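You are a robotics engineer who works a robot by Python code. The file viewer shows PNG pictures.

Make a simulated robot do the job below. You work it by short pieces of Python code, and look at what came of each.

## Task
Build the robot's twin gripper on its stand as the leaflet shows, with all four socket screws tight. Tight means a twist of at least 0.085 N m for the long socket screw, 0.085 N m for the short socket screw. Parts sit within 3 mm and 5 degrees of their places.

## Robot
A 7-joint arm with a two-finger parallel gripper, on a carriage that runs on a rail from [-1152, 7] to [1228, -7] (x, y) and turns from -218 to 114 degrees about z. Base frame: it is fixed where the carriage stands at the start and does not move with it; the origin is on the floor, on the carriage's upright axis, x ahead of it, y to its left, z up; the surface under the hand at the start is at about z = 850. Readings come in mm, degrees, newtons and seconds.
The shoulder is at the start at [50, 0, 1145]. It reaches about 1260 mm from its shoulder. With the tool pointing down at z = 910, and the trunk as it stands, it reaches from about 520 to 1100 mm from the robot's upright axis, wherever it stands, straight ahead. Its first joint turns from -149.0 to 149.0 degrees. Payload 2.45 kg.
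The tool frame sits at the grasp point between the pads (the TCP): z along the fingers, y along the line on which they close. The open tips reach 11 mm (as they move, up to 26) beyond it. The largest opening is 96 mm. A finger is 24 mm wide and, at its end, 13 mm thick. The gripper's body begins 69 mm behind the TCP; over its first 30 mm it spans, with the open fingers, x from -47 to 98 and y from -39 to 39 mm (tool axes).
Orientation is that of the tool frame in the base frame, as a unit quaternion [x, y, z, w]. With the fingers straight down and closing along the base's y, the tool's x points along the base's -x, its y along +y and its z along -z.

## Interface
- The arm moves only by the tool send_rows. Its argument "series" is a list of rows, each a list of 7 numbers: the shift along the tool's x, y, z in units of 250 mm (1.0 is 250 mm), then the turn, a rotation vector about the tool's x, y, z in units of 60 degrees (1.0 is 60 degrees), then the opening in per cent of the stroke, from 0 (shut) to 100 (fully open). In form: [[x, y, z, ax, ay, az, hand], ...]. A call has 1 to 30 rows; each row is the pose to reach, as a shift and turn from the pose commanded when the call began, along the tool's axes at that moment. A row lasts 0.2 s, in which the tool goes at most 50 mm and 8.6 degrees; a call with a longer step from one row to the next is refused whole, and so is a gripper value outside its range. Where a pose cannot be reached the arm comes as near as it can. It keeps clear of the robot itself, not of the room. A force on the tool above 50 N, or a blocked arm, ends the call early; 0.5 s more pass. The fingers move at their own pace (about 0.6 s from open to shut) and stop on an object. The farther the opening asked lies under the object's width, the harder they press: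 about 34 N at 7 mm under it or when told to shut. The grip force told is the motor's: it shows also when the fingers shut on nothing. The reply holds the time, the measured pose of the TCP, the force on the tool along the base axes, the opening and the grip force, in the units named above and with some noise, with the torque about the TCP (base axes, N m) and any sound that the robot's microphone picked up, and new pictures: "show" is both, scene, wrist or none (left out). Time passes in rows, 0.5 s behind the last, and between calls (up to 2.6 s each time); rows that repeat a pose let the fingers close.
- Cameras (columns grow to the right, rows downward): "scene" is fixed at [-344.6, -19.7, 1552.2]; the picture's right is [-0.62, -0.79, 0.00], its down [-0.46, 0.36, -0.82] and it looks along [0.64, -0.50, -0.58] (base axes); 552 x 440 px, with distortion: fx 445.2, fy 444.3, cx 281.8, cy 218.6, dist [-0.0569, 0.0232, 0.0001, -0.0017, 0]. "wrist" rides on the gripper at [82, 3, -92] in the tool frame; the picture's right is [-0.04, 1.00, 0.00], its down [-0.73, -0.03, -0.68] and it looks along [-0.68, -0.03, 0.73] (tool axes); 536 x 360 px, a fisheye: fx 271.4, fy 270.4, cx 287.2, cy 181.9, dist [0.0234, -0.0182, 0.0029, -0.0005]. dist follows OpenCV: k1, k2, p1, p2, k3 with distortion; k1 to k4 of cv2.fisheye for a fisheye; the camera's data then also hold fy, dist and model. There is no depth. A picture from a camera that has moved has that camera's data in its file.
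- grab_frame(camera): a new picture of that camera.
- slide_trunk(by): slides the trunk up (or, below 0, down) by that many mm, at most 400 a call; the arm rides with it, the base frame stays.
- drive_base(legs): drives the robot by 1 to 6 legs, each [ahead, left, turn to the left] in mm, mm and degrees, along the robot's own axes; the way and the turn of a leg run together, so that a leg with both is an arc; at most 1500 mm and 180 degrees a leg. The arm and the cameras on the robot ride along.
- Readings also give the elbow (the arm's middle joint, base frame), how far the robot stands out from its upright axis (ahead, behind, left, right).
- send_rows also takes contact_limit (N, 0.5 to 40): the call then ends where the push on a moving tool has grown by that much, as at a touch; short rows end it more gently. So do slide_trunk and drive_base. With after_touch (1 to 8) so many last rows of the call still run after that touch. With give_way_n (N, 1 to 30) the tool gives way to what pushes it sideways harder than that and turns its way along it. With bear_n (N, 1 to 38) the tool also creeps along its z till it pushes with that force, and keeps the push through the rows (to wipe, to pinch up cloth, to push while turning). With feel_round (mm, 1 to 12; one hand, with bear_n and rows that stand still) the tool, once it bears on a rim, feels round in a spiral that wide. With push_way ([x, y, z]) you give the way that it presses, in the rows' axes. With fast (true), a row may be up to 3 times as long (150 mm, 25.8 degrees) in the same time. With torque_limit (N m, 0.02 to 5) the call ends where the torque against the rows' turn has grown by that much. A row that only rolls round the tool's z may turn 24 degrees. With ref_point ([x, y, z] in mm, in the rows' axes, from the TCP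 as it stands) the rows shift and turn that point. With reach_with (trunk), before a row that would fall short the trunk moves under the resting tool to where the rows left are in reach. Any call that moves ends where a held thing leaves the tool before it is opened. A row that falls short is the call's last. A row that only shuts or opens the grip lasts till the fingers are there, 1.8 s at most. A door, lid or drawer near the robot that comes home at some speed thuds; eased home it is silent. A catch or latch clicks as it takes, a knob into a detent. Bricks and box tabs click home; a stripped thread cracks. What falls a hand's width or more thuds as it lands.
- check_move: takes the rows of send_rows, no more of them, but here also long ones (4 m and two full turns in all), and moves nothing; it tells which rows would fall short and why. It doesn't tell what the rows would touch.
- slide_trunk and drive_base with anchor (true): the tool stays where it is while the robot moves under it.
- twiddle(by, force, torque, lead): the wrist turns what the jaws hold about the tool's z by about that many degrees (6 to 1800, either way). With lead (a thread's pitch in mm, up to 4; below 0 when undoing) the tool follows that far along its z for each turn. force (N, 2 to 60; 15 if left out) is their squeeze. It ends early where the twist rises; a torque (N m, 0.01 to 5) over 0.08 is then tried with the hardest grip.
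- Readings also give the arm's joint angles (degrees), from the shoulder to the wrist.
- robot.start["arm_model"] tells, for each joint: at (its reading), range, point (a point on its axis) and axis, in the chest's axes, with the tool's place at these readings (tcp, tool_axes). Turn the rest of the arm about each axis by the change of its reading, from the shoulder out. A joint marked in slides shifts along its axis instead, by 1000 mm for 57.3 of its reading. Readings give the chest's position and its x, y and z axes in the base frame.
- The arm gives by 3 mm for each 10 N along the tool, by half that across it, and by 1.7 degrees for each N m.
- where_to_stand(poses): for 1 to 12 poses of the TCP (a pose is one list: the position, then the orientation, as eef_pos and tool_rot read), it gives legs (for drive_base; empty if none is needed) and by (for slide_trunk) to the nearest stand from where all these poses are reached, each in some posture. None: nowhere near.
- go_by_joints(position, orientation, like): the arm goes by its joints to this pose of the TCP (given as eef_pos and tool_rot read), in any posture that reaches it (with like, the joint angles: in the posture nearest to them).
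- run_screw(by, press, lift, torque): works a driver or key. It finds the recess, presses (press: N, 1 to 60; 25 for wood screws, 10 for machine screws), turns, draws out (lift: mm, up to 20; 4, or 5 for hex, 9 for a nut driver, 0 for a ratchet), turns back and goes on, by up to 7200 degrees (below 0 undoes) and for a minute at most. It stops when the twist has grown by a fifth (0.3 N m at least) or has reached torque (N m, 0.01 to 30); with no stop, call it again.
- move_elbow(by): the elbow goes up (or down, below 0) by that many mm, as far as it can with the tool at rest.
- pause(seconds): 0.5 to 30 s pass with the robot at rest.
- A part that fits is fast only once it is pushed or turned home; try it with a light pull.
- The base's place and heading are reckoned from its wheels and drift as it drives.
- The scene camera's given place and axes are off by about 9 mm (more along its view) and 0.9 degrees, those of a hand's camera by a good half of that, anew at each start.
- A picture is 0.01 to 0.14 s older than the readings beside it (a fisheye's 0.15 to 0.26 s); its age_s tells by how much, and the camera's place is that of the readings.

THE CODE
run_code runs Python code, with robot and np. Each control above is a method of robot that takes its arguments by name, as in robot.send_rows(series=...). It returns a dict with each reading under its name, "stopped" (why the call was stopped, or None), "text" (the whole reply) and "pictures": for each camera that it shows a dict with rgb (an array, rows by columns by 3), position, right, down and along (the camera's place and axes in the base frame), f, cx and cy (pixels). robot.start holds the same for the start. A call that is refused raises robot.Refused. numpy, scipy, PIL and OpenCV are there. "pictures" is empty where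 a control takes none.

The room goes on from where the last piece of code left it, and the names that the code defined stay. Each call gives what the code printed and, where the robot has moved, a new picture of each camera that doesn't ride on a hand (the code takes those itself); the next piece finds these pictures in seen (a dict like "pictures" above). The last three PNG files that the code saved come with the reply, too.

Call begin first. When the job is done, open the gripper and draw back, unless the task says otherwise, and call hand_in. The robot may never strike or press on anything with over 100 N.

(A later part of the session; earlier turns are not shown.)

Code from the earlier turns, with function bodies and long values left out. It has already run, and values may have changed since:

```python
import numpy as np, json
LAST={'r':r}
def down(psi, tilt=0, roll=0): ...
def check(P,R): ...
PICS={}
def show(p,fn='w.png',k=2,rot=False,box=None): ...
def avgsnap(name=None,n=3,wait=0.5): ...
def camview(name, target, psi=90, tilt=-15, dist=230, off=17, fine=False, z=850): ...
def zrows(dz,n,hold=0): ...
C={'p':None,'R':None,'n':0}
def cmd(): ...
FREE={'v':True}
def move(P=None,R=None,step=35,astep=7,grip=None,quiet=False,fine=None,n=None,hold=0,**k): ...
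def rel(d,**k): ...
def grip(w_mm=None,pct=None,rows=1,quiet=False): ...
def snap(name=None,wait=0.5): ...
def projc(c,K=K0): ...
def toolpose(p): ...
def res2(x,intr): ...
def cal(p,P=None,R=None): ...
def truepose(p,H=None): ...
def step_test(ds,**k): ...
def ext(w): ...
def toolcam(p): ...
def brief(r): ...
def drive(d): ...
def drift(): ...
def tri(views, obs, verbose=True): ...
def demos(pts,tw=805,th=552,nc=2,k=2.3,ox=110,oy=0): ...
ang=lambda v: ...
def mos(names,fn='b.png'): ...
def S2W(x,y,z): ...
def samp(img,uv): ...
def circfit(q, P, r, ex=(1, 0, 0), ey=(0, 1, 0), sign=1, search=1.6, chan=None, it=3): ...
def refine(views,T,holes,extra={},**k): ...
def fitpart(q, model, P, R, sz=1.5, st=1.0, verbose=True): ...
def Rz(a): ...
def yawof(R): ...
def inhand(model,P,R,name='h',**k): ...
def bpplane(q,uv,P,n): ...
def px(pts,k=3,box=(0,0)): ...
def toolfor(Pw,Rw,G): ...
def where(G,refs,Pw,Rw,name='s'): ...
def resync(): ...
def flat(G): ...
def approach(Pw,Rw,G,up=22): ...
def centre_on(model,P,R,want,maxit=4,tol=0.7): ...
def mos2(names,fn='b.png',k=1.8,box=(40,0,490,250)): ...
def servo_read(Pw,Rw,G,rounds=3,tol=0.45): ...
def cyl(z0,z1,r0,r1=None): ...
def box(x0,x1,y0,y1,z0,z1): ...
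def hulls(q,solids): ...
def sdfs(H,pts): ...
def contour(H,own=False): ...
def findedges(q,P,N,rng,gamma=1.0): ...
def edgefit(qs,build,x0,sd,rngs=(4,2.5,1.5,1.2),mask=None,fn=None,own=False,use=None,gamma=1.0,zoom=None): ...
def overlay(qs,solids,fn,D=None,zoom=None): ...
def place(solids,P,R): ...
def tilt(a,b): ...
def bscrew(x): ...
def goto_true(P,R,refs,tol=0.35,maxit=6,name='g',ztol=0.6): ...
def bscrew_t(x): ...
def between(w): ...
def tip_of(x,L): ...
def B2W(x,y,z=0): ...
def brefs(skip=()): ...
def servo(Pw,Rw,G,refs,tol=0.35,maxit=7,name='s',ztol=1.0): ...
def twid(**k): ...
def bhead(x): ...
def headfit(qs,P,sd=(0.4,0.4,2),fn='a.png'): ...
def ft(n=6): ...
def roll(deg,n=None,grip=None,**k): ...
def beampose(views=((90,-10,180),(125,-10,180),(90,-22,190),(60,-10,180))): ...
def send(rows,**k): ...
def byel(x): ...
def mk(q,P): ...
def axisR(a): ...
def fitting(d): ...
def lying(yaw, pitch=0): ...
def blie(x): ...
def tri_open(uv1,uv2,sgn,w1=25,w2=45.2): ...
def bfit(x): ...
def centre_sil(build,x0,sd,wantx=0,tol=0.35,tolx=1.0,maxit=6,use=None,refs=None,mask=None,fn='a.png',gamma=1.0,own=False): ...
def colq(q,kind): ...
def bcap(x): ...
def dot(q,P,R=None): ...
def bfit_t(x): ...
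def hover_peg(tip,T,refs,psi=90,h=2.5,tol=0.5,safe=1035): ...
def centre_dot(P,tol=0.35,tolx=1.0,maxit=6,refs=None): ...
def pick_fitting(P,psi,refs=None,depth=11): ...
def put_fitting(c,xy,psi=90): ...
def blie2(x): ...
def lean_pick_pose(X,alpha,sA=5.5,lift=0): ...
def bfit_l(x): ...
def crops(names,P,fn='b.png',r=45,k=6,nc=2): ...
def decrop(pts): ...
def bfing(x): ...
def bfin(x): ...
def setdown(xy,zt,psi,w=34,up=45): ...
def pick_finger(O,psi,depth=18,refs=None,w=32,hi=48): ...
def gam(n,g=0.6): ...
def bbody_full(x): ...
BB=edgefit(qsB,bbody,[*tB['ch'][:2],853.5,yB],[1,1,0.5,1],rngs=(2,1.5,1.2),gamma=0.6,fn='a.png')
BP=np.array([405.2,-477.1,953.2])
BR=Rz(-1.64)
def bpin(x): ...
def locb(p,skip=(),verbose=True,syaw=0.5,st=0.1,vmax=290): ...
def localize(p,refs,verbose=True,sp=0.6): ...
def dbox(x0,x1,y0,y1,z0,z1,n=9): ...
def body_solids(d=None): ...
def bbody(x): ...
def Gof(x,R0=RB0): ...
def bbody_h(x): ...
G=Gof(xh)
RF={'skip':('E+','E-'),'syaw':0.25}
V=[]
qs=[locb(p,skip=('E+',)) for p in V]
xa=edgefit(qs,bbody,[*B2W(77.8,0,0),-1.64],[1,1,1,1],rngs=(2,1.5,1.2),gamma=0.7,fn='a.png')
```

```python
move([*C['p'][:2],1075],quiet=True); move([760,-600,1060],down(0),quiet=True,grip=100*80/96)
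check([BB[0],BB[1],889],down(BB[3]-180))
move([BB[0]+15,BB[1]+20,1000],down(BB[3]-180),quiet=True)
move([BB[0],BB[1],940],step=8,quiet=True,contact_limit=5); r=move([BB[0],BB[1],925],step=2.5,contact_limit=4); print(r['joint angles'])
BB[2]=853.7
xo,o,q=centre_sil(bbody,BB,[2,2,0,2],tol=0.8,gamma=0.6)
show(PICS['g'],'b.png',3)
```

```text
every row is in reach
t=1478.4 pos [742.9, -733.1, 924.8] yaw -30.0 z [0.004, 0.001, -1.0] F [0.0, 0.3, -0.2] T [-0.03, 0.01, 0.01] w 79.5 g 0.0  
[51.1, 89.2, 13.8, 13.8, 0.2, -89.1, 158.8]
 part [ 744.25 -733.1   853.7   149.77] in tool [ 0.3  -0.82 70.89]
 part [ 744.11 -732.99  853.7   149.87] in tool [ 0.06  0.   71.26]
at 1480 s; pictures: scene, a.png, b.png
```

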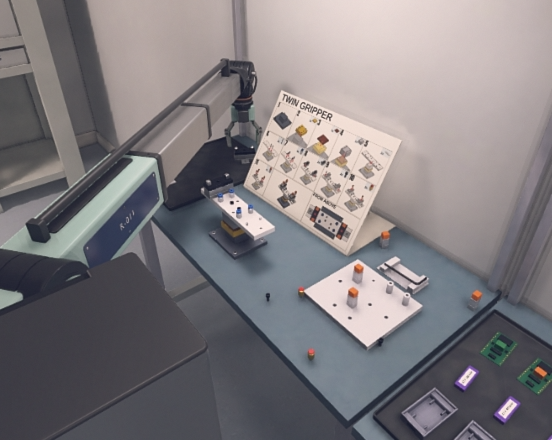

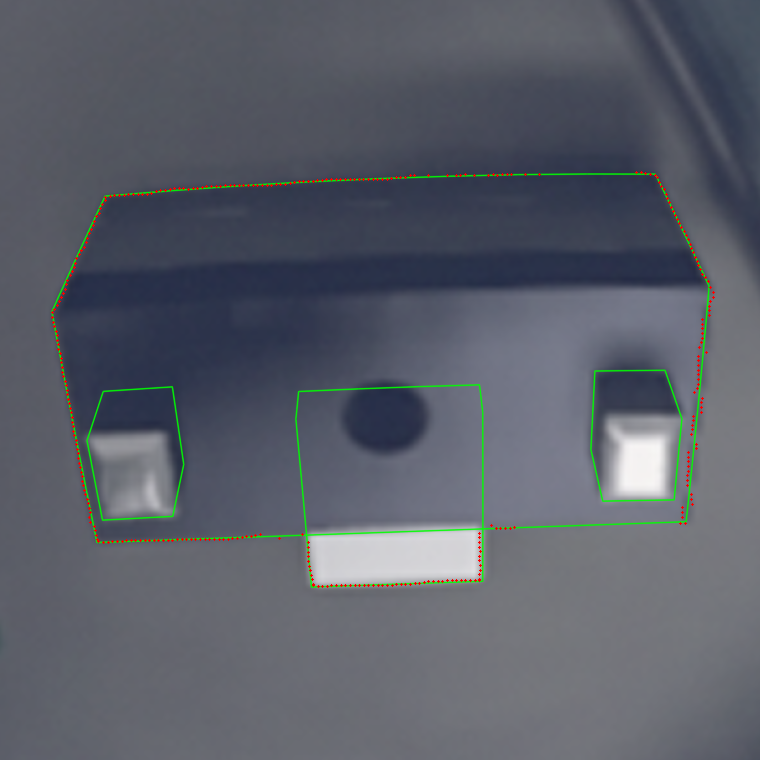

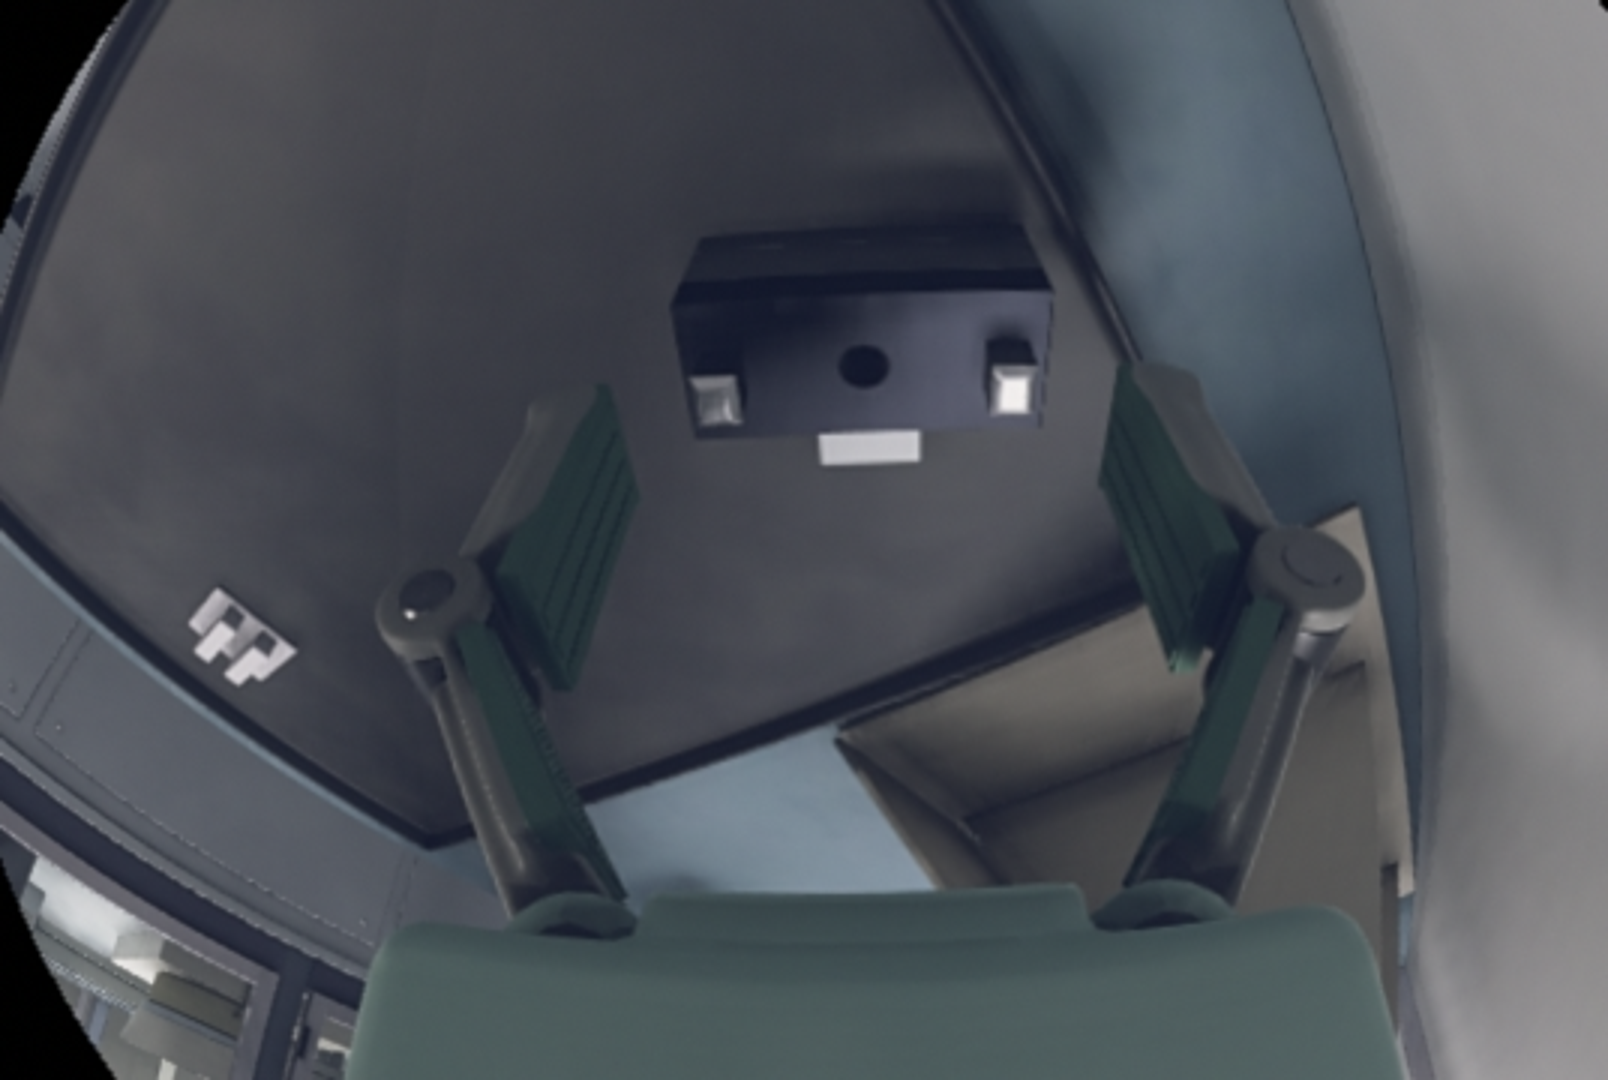

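```python
FREE['v']=False
r=rel([0,0,-(o[2]-35.5)],step=2.5,contact_limit=3); assert not r['stopped']
xo,o,q=centre_sil(bbody,xo,[2,2,0,2],tol=0.5,gamma=0.6)
grip(73,quiet=True); grip(pct=0,rows=2)
FREE['v']=False; rel([0,0,15],step=2,contact_limit=8); FREE['v']=True
move([C['p'][0]+10,C['p'][1]+20,1000],step=15,quiet=True)
move([760,-600,1080],down(-1.64),quiet=True)
Tg=B2W(-77.8,0,0)
move([600,-480,1080],quiet=True)
r=drive(-150)
move([Tg[0],Tg[1],1080],down(-1.64),quiet=True)
move([Tg[0],Tg[1],1020],step=10,quiet=True)
p=avgsnap('h',n=4); show(p,'b.png',3); qh=toolcam(p)
xh=edgefit([qh],bbody_h,[0,0,o[2],0,0,0],[1.5,1,1,0.5,1,1],gamma=0.7,fn='a.png',rngs=(3,2,1.2,1.2)); print(xh)
G=Gof(xh); M=G[1].as_matrix(); print(circfit(qh,G[0]+G[1].apply([0,0,33.1]),4.1,M[:,0],M[:,1]),G[0]+G[1].apply([0,0,33.1]))
```

```text
t=1483.3 pos [742.2, -732.5, 890.1] yaw -30.0 z [0.004, 0.001, -1.0] F [-0.4, 0.2, 0.4] T [0.01, -0.06, -0.01] w 79.5 g 0.1  
 part [ 743.84 -732.3   853.7   149.65] in tool [ 0.11 -0.95 35.67]
 part [ 744.07 -734.09  853.7   149.62] in tool [ 0.55  0.77 34.51]
 part [ 743.96 -733.61  853.7   149.8 ] in tool [-0.57  0.67 34.77]
 part [ 743.7  -733.    853.7   149.45] in tool [-0.91 -0.4  35.41]
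t=1488.2 pos [743.6, -732.9, 890.0] yaw -29.9 z [0.004, -0.001, -1.0] F [0.03, 0.14, 0.14] T [-0.08, -0.02, 0.04] w 68.1 g 34.0  
t=1490.5 pos [742.7, -733.0, 905.1] yaw -29.9 z [0.004, -0.001, -1.0] F [-0.1, -1.0, -2.0] T [-0.01, -0.02, -0.02] w 68.1 g 33.6  
t=1497.4 pos [453.8, -477.6, 1079.2] yaw -1.8 z [-0.004, 0.002, -1.0] F [-1.1, -0.4, -1.0] T [-0.01, -0.04, -0.01] w 68.1 g 33.5  
[-44.0, 0.9, -0.3] [-44.0, -0.3, 1155.0]
[ 0.44  0.07 35.35 -0.27  0.21 -0.12]
(array([ 0.26, -0.07,  2.25]), np.float64(4.49497724636425), np.float64(0.07893458627256322)) [ 0.32 -0.09  2.25]
at 1501 s; pictures: scene, b.png, a.png
```

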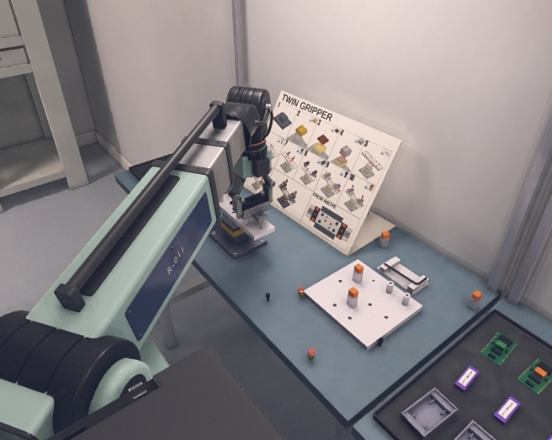

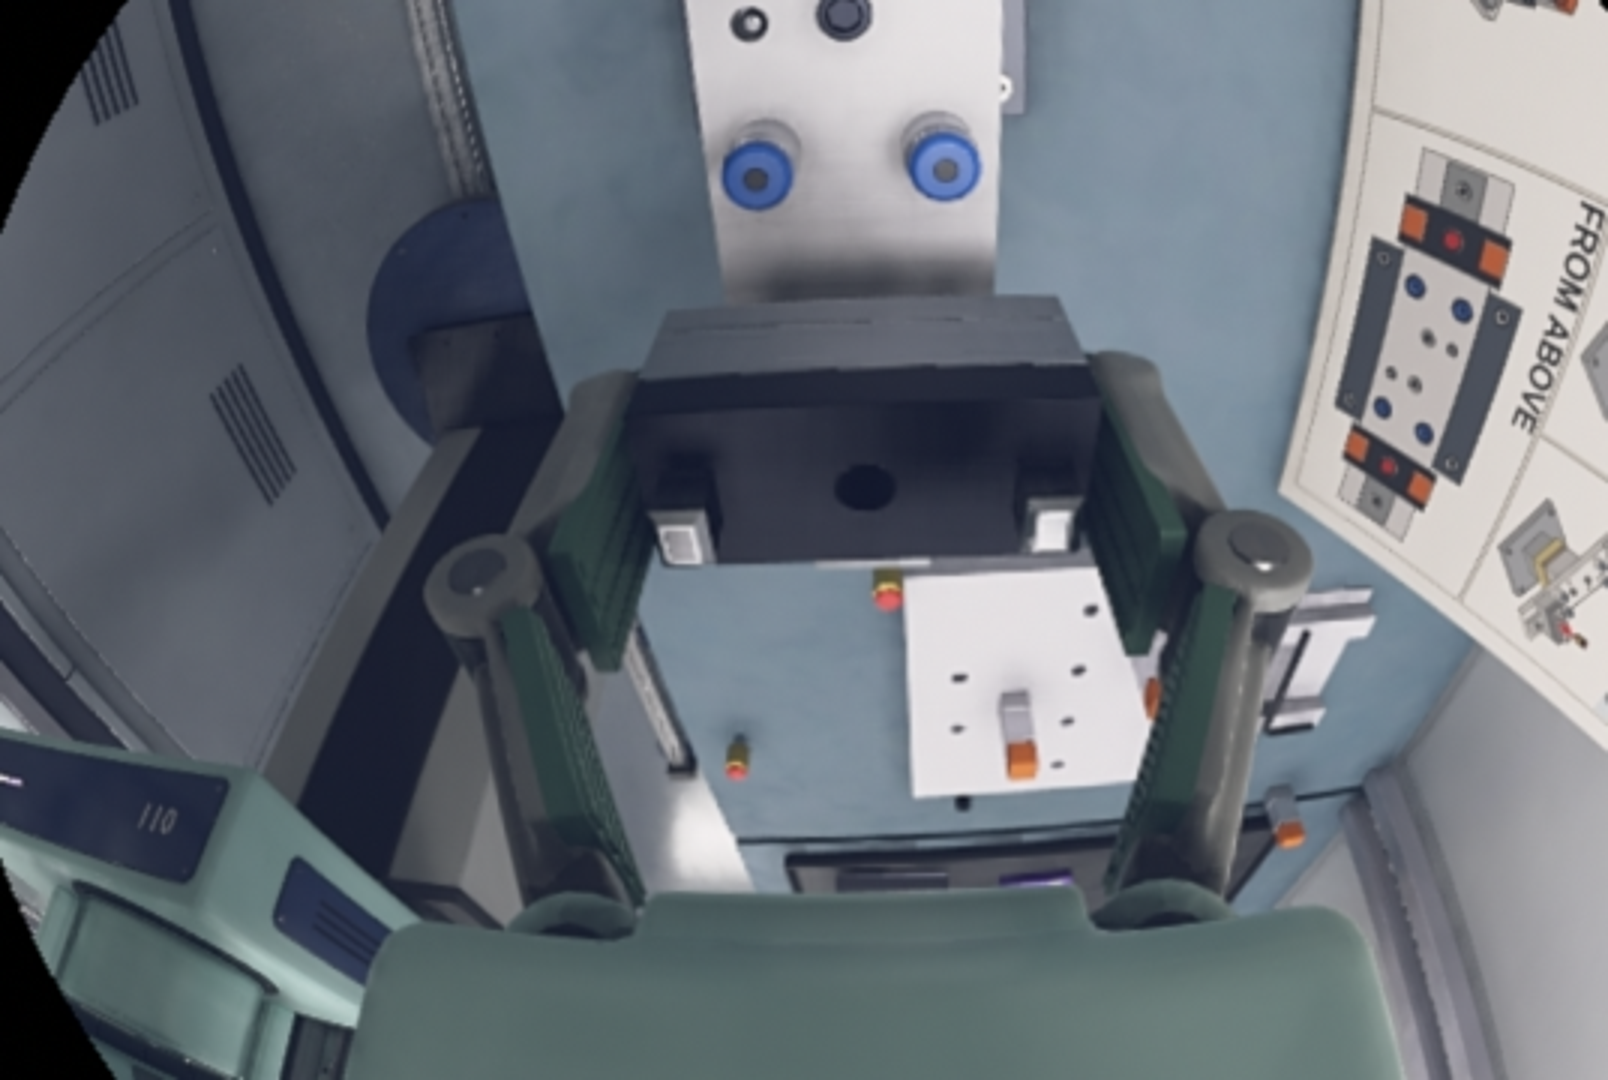

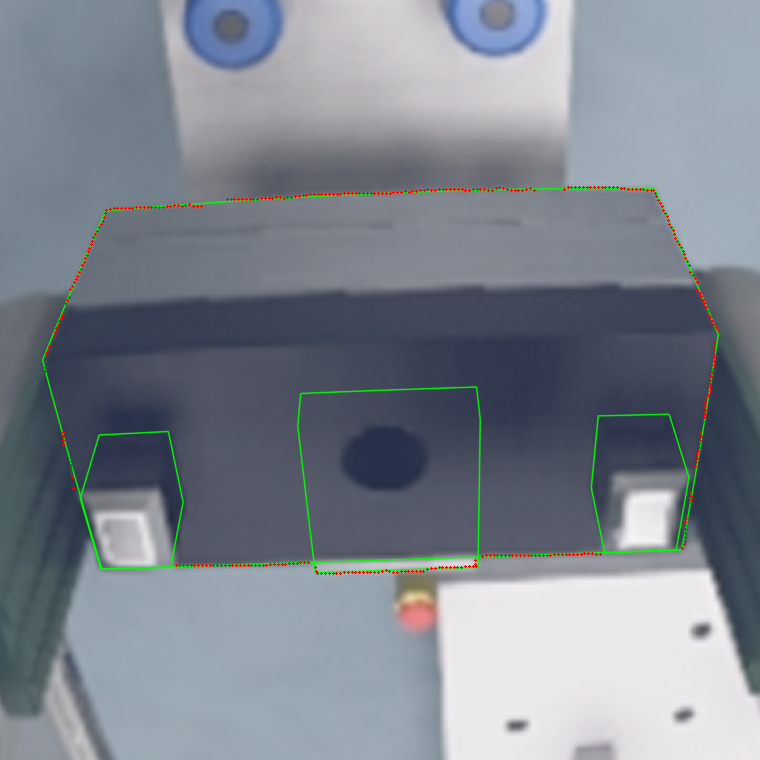

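```python
RB2=BR*Rz(180); G=(G[0]+[-0.2,0,0.4],G[1])
approach(B2W(-77.8,0,8),RB2,G,up=12)
q,e=servo(B2W(-77.8,0,8),RB2,G,RF,tol=0.35)
assert np.linalg.norm(e[:2])<0.6
FREE['v']=False
r=rel([0,0,-8.5],step=0.7,contact_limit=2)
d=where(G,RF,B2W(-77.8,0,0),RB2); show(PICS['s'],'b.png',3)
```

```text
t=1504.6 pos [327.2, -474.3, 998.2] yaw -1.8 z [-0.004, 0.002, -1.0] F [-0.8, -0.7, -2.1] T [0.01, 0.0, -0.02] w 68.1 g 33.9  
 err [-1.28 -0.13 -1.02] [0.17 0.04 0.06] n 3
 err [ 0.08  0.07 -0.34] [0.16 0.03 0.11] n 3
t=1508.6 pos [325.4, -474.6, 992.5] yaw -1.8 z [-0.004, 0.002, -1.0] F [0.1, 0.2, -1.7] T [0.0, 0.0, 0.03] w 68.1 g 33.9 STOP:stopped in row 10: touch 
 locb ['D1', 'b-1-1', 'b-1+1'] corr [1.   0.12 0.32] [ 0.01 -0.02 -0.02] px 0.07
 part-target [-0.49  0.05  3.37] rot [-0.16 -0.05 -0.13] F [0.19, -0.07, -2.15] T [-0.01, -0.01, 0.01]
at 1509 s; pictures: scene, b.png
```

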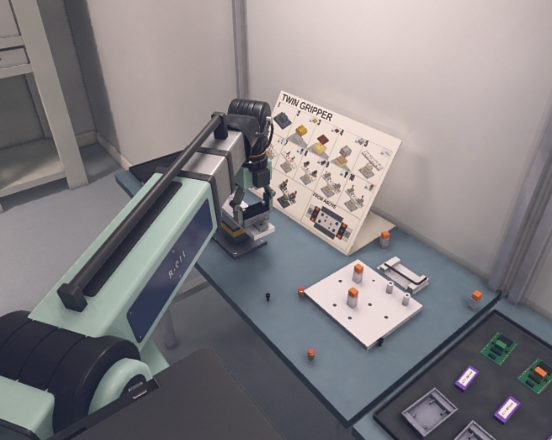

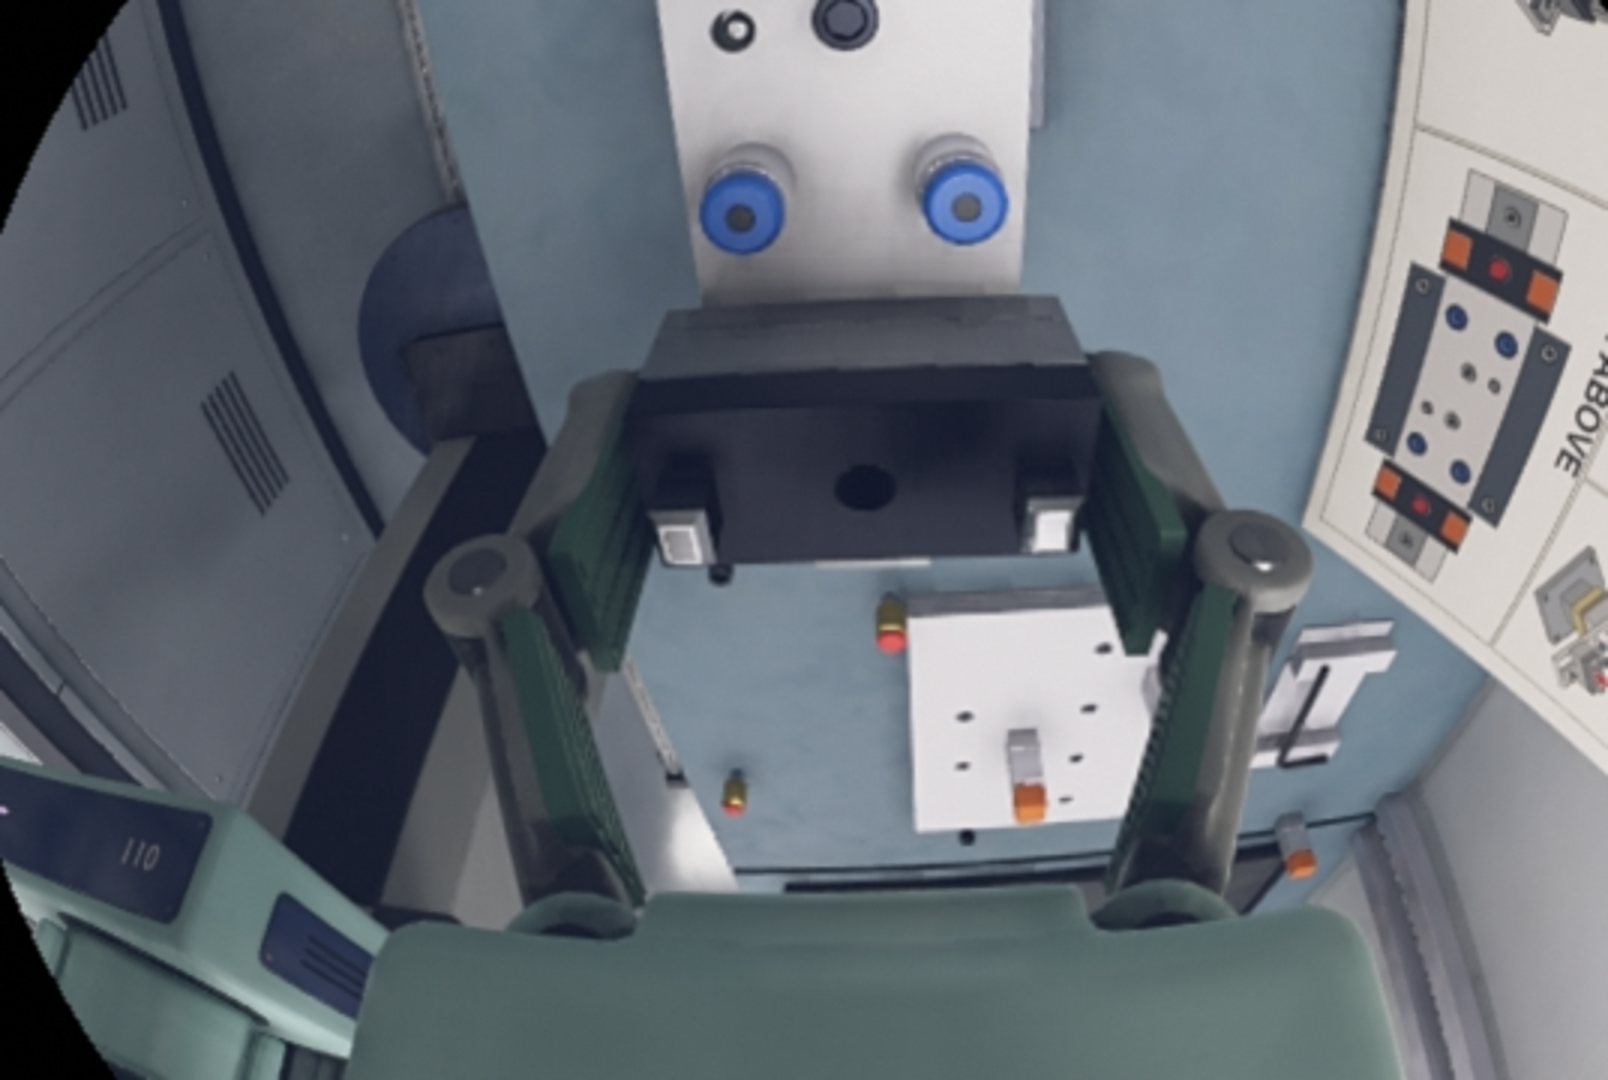

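```python
r=rel([0.6,0,-1],step=0.4,contact_limit=3)
d=where(G,RF,B2W(-77.8,0,0),RB2)
r=rel([0,0,-2.6],step=0.4,contact_limit=3)
d=where(G,RF,B2W(-77.8,0,0),RB2)
```

```text
t=1510.1 pos [327.1, -474.7, 991.1] yaw -1.8 z [-0.004, 0.002, -1.0] F [-0.3, 0.4, -2.5] T [0.01, -0.02, -0.01] w 68.1 g 34.4  
 locb ['D1', 'b-1-1', 'b-1+1'] corr [-0.03  0.17 -0.06] [-0.   -0.01 -0.05] px 0.05
 part-target [0.19 0.59 1.95] rot [-0.19 -0.08 -0.1 ] F [0.02, 0.0, -2.14] T [-0.01, 0.01, 0.04]
t=1512.4 pos [326.3, -475.3, 989.6] yaw -1.8 z [-0.004, 0.002, -1.0] F [-1.8, 1.0, -1.5] T [0.02, 0.04, 0.02] w 68.1 g 34.2  
 locb ['D1', 'b-1-1', 'b-1+1'] corr [0.75 0.78 0.26] [ 0.   -0.01 -0.04] px 0.06
 part-target [0.34 0.1  0.29] rot [-0.15 -0.   -0.06] F [-1.62, 0.82, -0.45] T [0.03, 0.0, 0.02]
at 1513 s; pictures: scene
```

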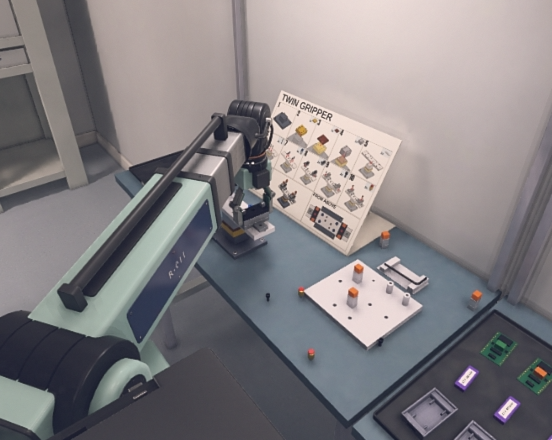

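```python
grip(74,quiet=True); grip(86,quiet=True); rel([0,0,45],step=4,contact_limit=4); FREE['v']=True
V2=[]
for i,(tg,ps,ti,di) in enumerate([((320,-475,975),90,12,185),((320,-475,975),150,10,185),((320,-475,975),190,5,185),((310,-475,975),180,-8,175)]):
    V2.append(camview('bb%d'%i,tg,psi=ps,tilt=ti,dist=di,off=14))
qs2=[locb(p,skip=('E+','E-')) for p in V2]
xb=edgefit(qs2,bbody,[*B2W(-77.8,0,0),178.36],[1,1,1,1],rngs=(2,1.5,1.2),gamma=0.7,fn='a.png'); print(BR.inv().apply(xb[:3]-BP),xb[3]-178.36)
for q in qs2: c,r_,e=circfit(q,B2W(-106.7,0,7.3),3.3); print(BR.inv().apply(c-BP),r_,e)
for q in qs: c,r_,e=circfit(q,B2W(106.7,0,7.3),3.3); print(BR.inv().apply(c-BP),r_,e)
crops(['bb0','bb1','bb2','bb3'],B2W(-90,0,15),r=80,k=4)
```

```text
t=1517.0 pos [327.1, -474.3, 1032.2] yaw -1.8 z [-0.004, 0.002, -1.0] F [0.5, -0.2, -0.3] T [0.04, 0.0, -0.03] w 85.4 g 0.1  
bb0 [ 316.9 -453.3 1041. ]
bb1 [ 301.7 -467.3 1042.2]
bb2 [ 307.2 -479.1 1043.2]
bb3 [ 316.5 -478.4 1036.4]
 locb ['D1', 'D2', 'b-1-1', 'b-1+1', 'b+1-1', 'b+1+1'] corr [ 0.15  0.08 -0.22] [-0.01 -0.   -0.03] px 0.11
 locb ['D1', 'D2', 'b-1-1', 'b-1+1', 'b+1-1', 'b+1+1'] corr [ 0.37 -0.08 -0.19] [-0.03  0.02  0.08] px 0.12
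 locb ['D1', 'D2', 'b-1-1', 'b-1+1', 'b+1-1', 'b+1+1'] corr [0.4  0.82 0.61] [-0.04  0.01  0.17] px 0.10
 locb ['D1', 'D2', 'b-1-1', 'b-1+1', 'b+1-1', 'b+1+1'] corr [-0.29  0.05 -0.06] [-0.05  0.01  0.01] px 0.11
[-77.37  -0.01   0.17] -0.03420315480266822
[-106.38   -0.32    7.3 ] 3.442499452778586 0.04906733035393085
[-106.04    0.11    7.3 ] 3.543050660910982 0.04130399421736075
[-106.19   -0.02    7.3 ] 3.4504627877755962 0.0846648132668597
[-106.29    0.1     7.3 ] 3.6157915825501705 0.041304395817824746
[106.51  -0.2    7.3 ] 3.459275245158018 0.057866571773768305
[106.13   0.1    7.3 ] 3.4935933935617123 0.0404512374255106
[105.85   0.14   7.3 ] 3.6138060470960434 0.08223901946864731
at 1527 s; pictures: scene, a.png, b.png
```

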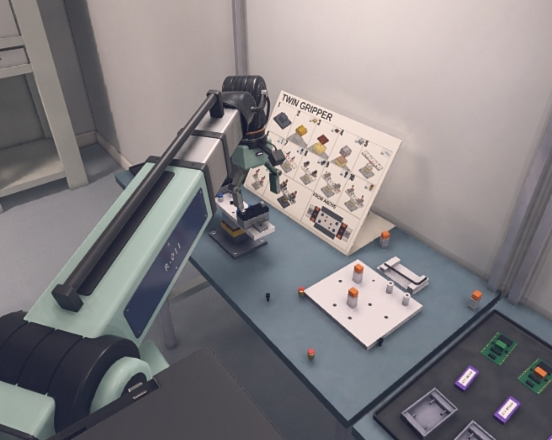

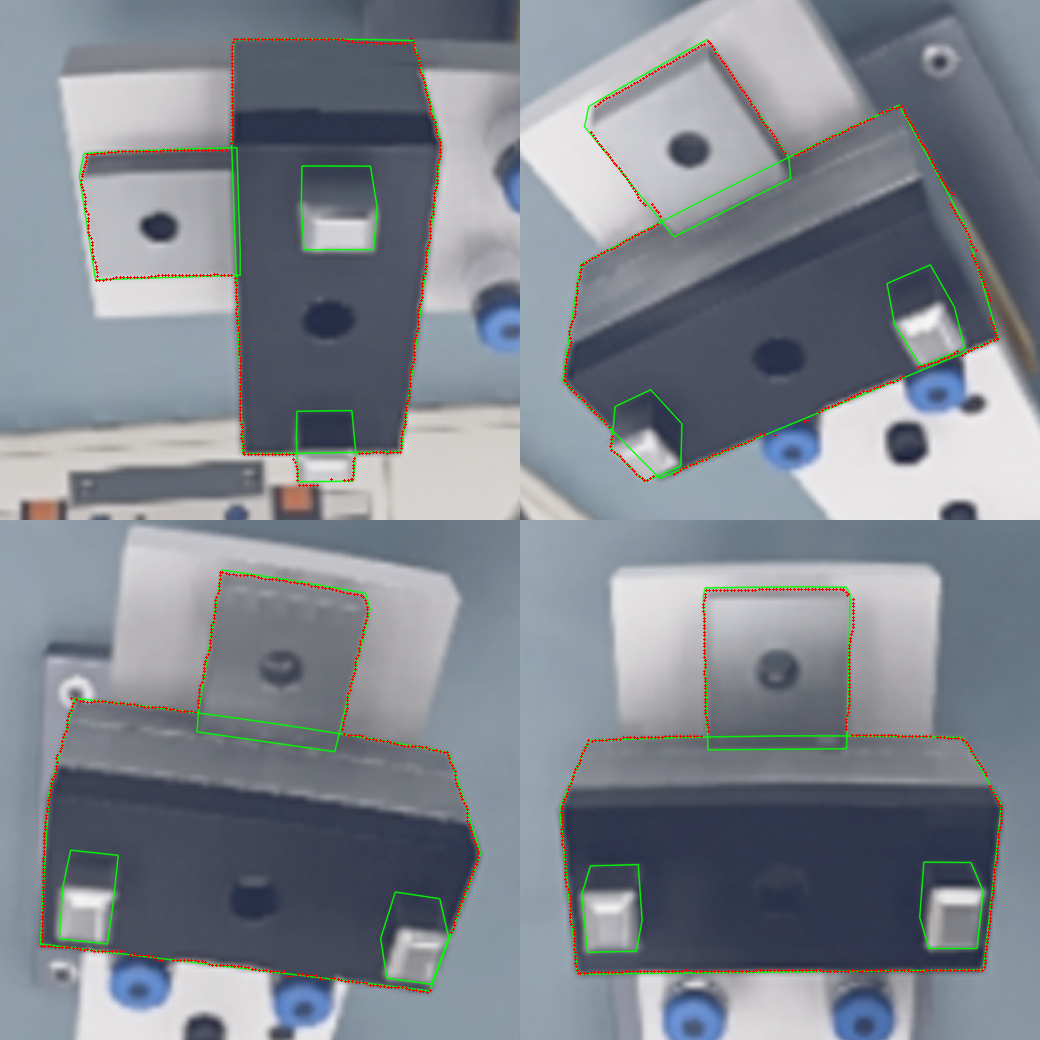

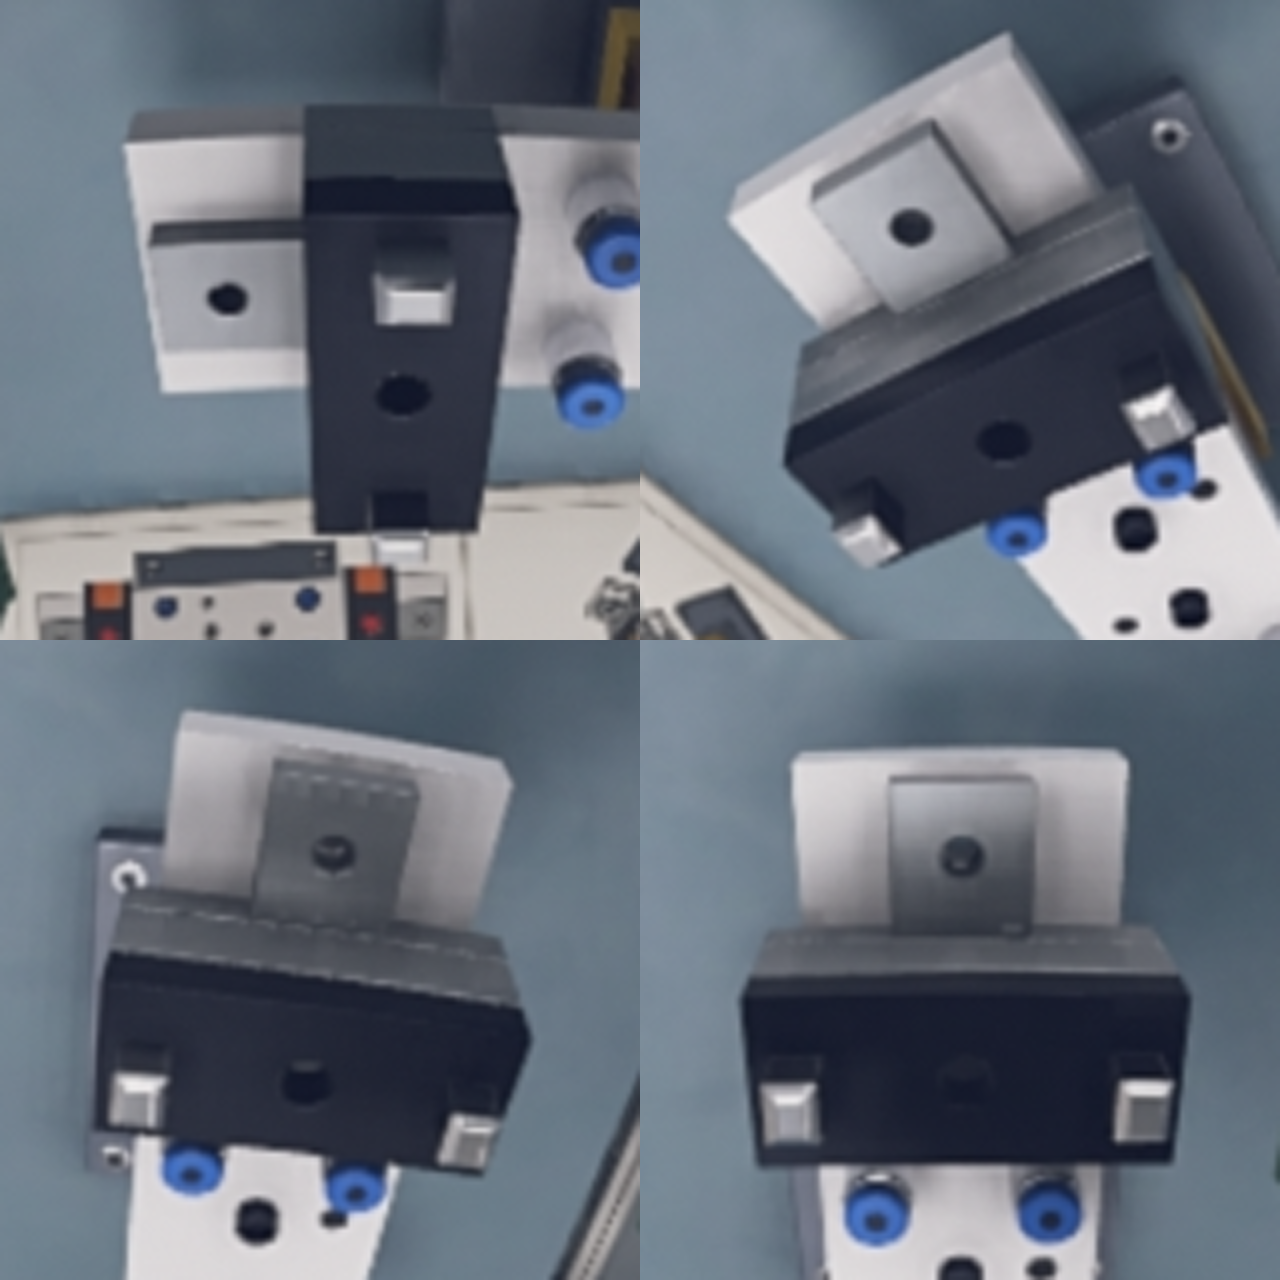

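```python
move([*C['p'][:2],1075],down(180),quiet=True); move([420,-470,1080],down(150),quiet=True)
r=drive(-200)
move([190,-400,1060],down(130),quiet=True,grip=100*50/96)
V=[]
for i,(ps,ti,di) in enumerate([(150,15,165),(100,15,165),(200,15,165),(150,-5,165)]):
    V.append(camview('ss%d'%i,(189.8,-411.1,860),psi=ps,tilt=ti,dist=di,off=12))
qs=[cal(p) for p in V]
x=edgefit(qs,bscrew,[189.8,-411.1,868.4,0,0,4.66,5.5,2.75,18.3],[2,2,1,0,0,0.3,0.5,0.3,1],rngs=(3,2,1.2),fn='a.png',gamma=0.7); print(x)
crops(['ss0','ss1','ss2','ss3'],(189.8,-411.1,860),r=30,k=8)
```

```text
t=1531.6 pos [225.8, -466.3, 1080.0] yaw 149.9 z [0.001, 0.004, -1.0] F [-0.3, -0.6, -0.3] T [0.05, 0.0, 0.01] w 85.4 g 0.1  
[-239.0, 1.7, -0.1] [-241.1, 0.6, 1153.6]
ss0 [ 172.9 -407.   909.1]
ss1 [ 183.6 -396.7  905.3]
ss2 [ 177.2 -420.6  905.4]
ss3 [ 187.9 -413.7  910.5]
[ 190.37 -411.59  868.32    0.      0.      4.7     5.31    2.85   18.31]
at 1544 s; pictures: scene, a.png, b.png
```

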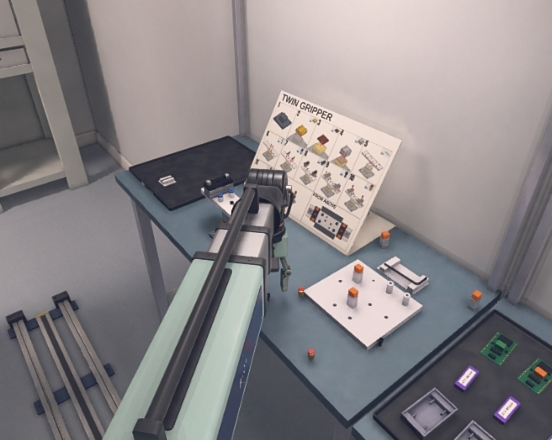

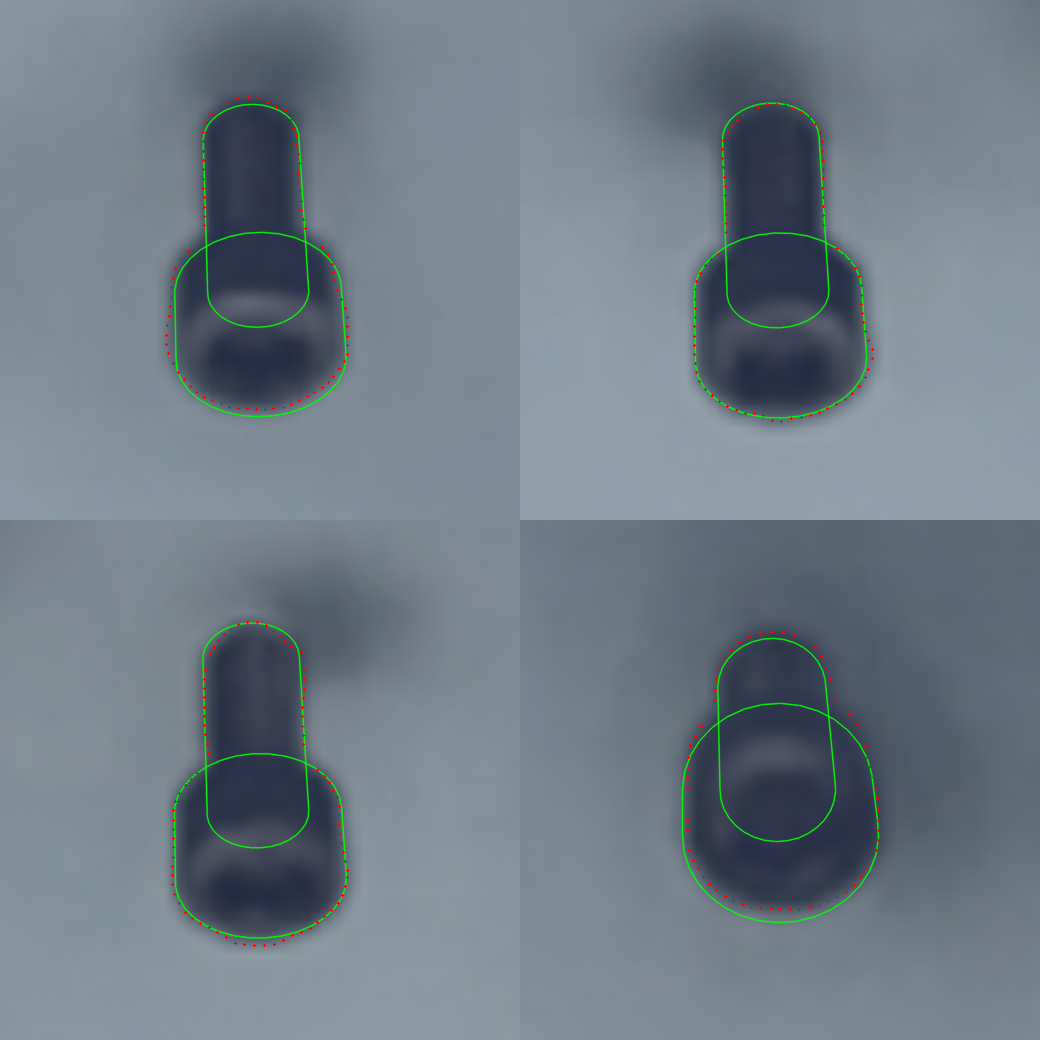

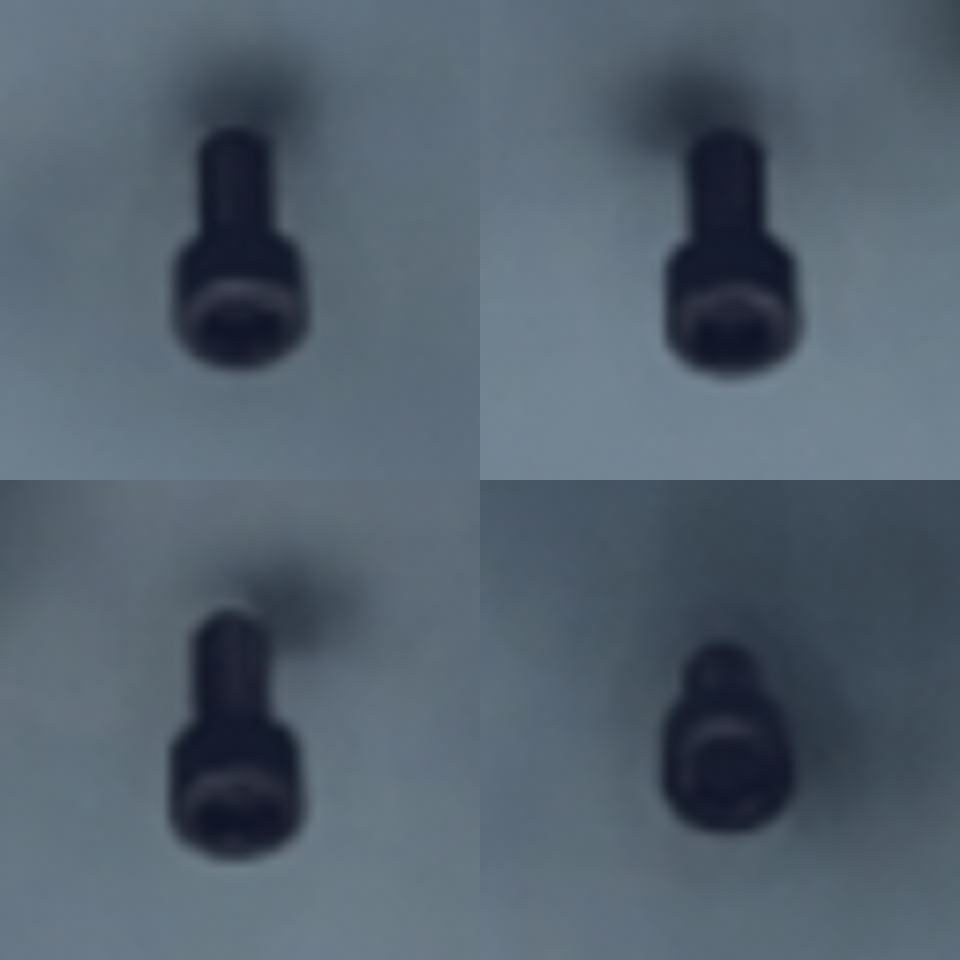

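```python
SL=18.3
def bss(x): return bscrew([*x[:3],0,0,4.7,5.3,2.82,SL])
def pick_screw(P,psi,e=8,depth=7,refs=None,w=20):
    FREE['v']=True; R=down(psi); T=np.array(P[:3],float)+R.apply([e,0,0])
    move(T+[0,0,50],R,grip=100*w/96,step=10,quiet=True); move(T+[0,0,40],step=5,quiet=True)
    r=move(T+[0,0,33],step=2,contact_limit=3,quiet=True); assert not r['stopped']
    xo,o,q=centre_sil(bss,P[:3],[3,3,0],wantx=-e,tol=0.7,refs=refs,gamma=0.7)
    FREE['v']=False
    r=rel([0,0,-(o[2]-(26.7-depth))],step=1.5,contact_limit=3,quiet=True); assert not r['stopped']
    xo,o,q=centre_sil(bss,xo,[3,3,0],wantx=-e,tol=0.3,tolx=0.7,refs=refs,gamma=0.7)
    return xo,o
xo,o=pick_screw([190.37,-411.59,868.3],178.4)
show(PICS['g'],'b.png',5,box=(170,30,410,200))
```

```text
part [ 190.5  -410.61  868.3 ] in tool [-6.86  0.96 31.43]
 part [ 189.52 -410.65  868.3 ] in tool [-8.05  0.14 31.78]
 part [ 190.73 -410.67  868.3 ] in tool [-9.   -0.35 20.6 ]
 part [ 189.94 -410.61  868.3 ] in tool [-7.59  0.35 19.78]
 part [ 189.89 -410.55  868.3 ] in tool [-7.63  0.35 19.78]
at 1553 s; pictures: scene, a.png, b.png
```

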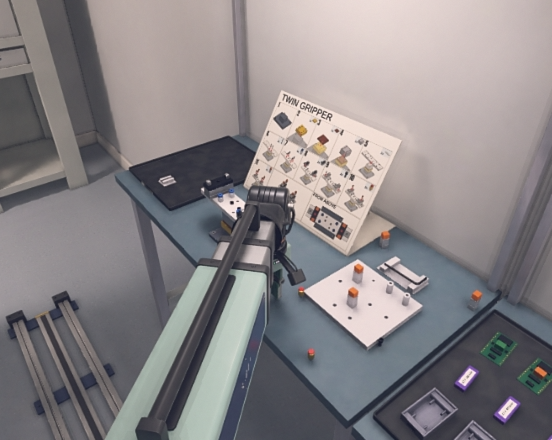

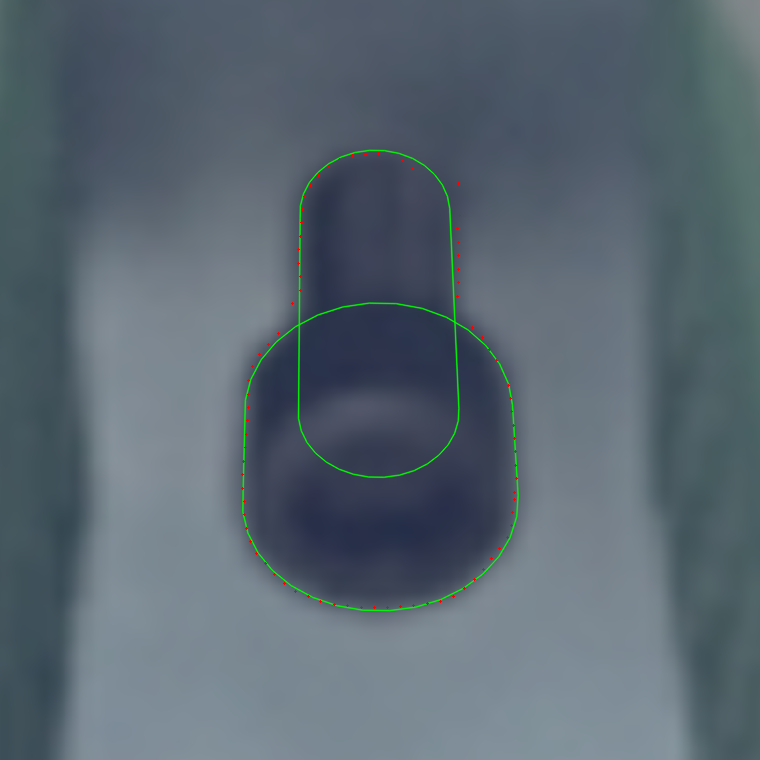

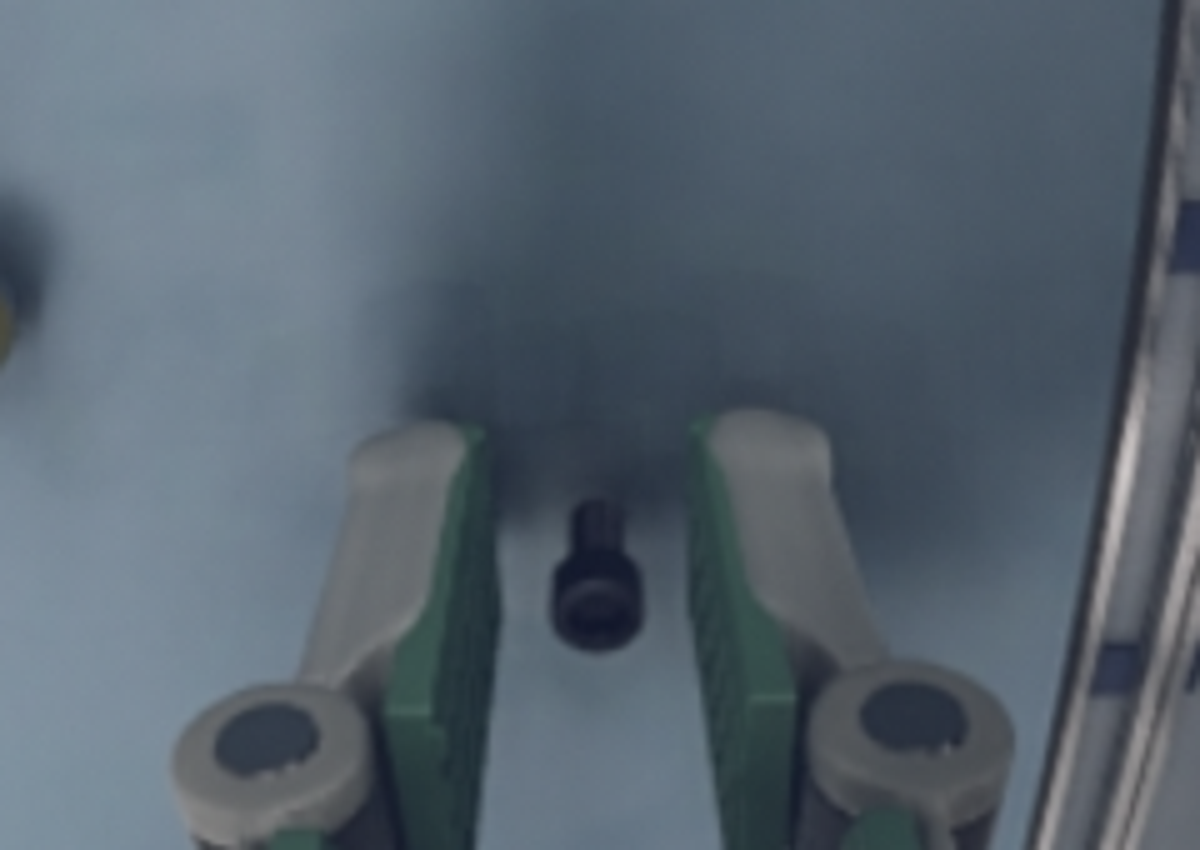

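```python
qh=toolcam(PICS['g']); w=LAST['r']['grip_width']
print(w,bpplane(qh,px([(487,432),(500,612)],5,(170,30)),[0,-w/2,0],[0,1,0]),bpplane(qh,px([(693,428),(688,600)],5,(170,30)),[0,w/2,0],[0,1,0]))
zs=[]
for i in range(6): p=avgsnap('g',n=1); zs.append(toolpose(p)[0][2])
print(np.round(zs,1),np.mean(zs)-868.3); ztop=np.mean(zs)-868.3
grip(14,quiet=True); grip(pct=0,rows=2)
FREE['v']=False; rel([0,0,10],step=2,contact_limit=5); FREE['v']=True
move([*C['p'][:2],930],step=10,quiet=True)
p=avgsnap('h',n=4); show(p,'b.png',5,box=(170,30,410,200)); qh=toolcam(p)
xs=edgefit([qh],bscrew_t,[-7.6,0,ztop,0,0,SL,2.82],[1.5,0.5,0.2,2,2,0,0],mask=between(9.2),gamma=0.7,fn='a.png',rngs=(2.5,1.5,1.2)); print(xs,tip_of(xs,SL))
```

```text
19.8 [[ 9.85 -9.9  27.99]
 [-8.85 -9.9  22.76]] [[14.97  9.9  17.93]
 [-9.84  9.9  24.98]]
[888.1 888.1 888.1 888.1 888.1 888.1] 19.782124166269227
t=1557.8 pos [180.7, -409.6, 888.1] yaw 178.3 z [0.0, 0.0, -1.0] F [0.02, -0.21, 0.34] T [0.07, 0.02, 0.0] w 9.9 g 33.6  
t=1559.6 pos [181.0, -410.2, 899.8] yaw 178.3 z [0.0, 0.0, -1.0] F [0.4, -0.5, 0.4] T [0.0, 0.02, -0.01] w 9.9 g 34.2  
[-8.18  0.1  19.82  1.23 -1.2  18.3   2.82] [-8.57 -0.29 38.11]
at 1561 s; pictures: scene, b.png, a.png
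```

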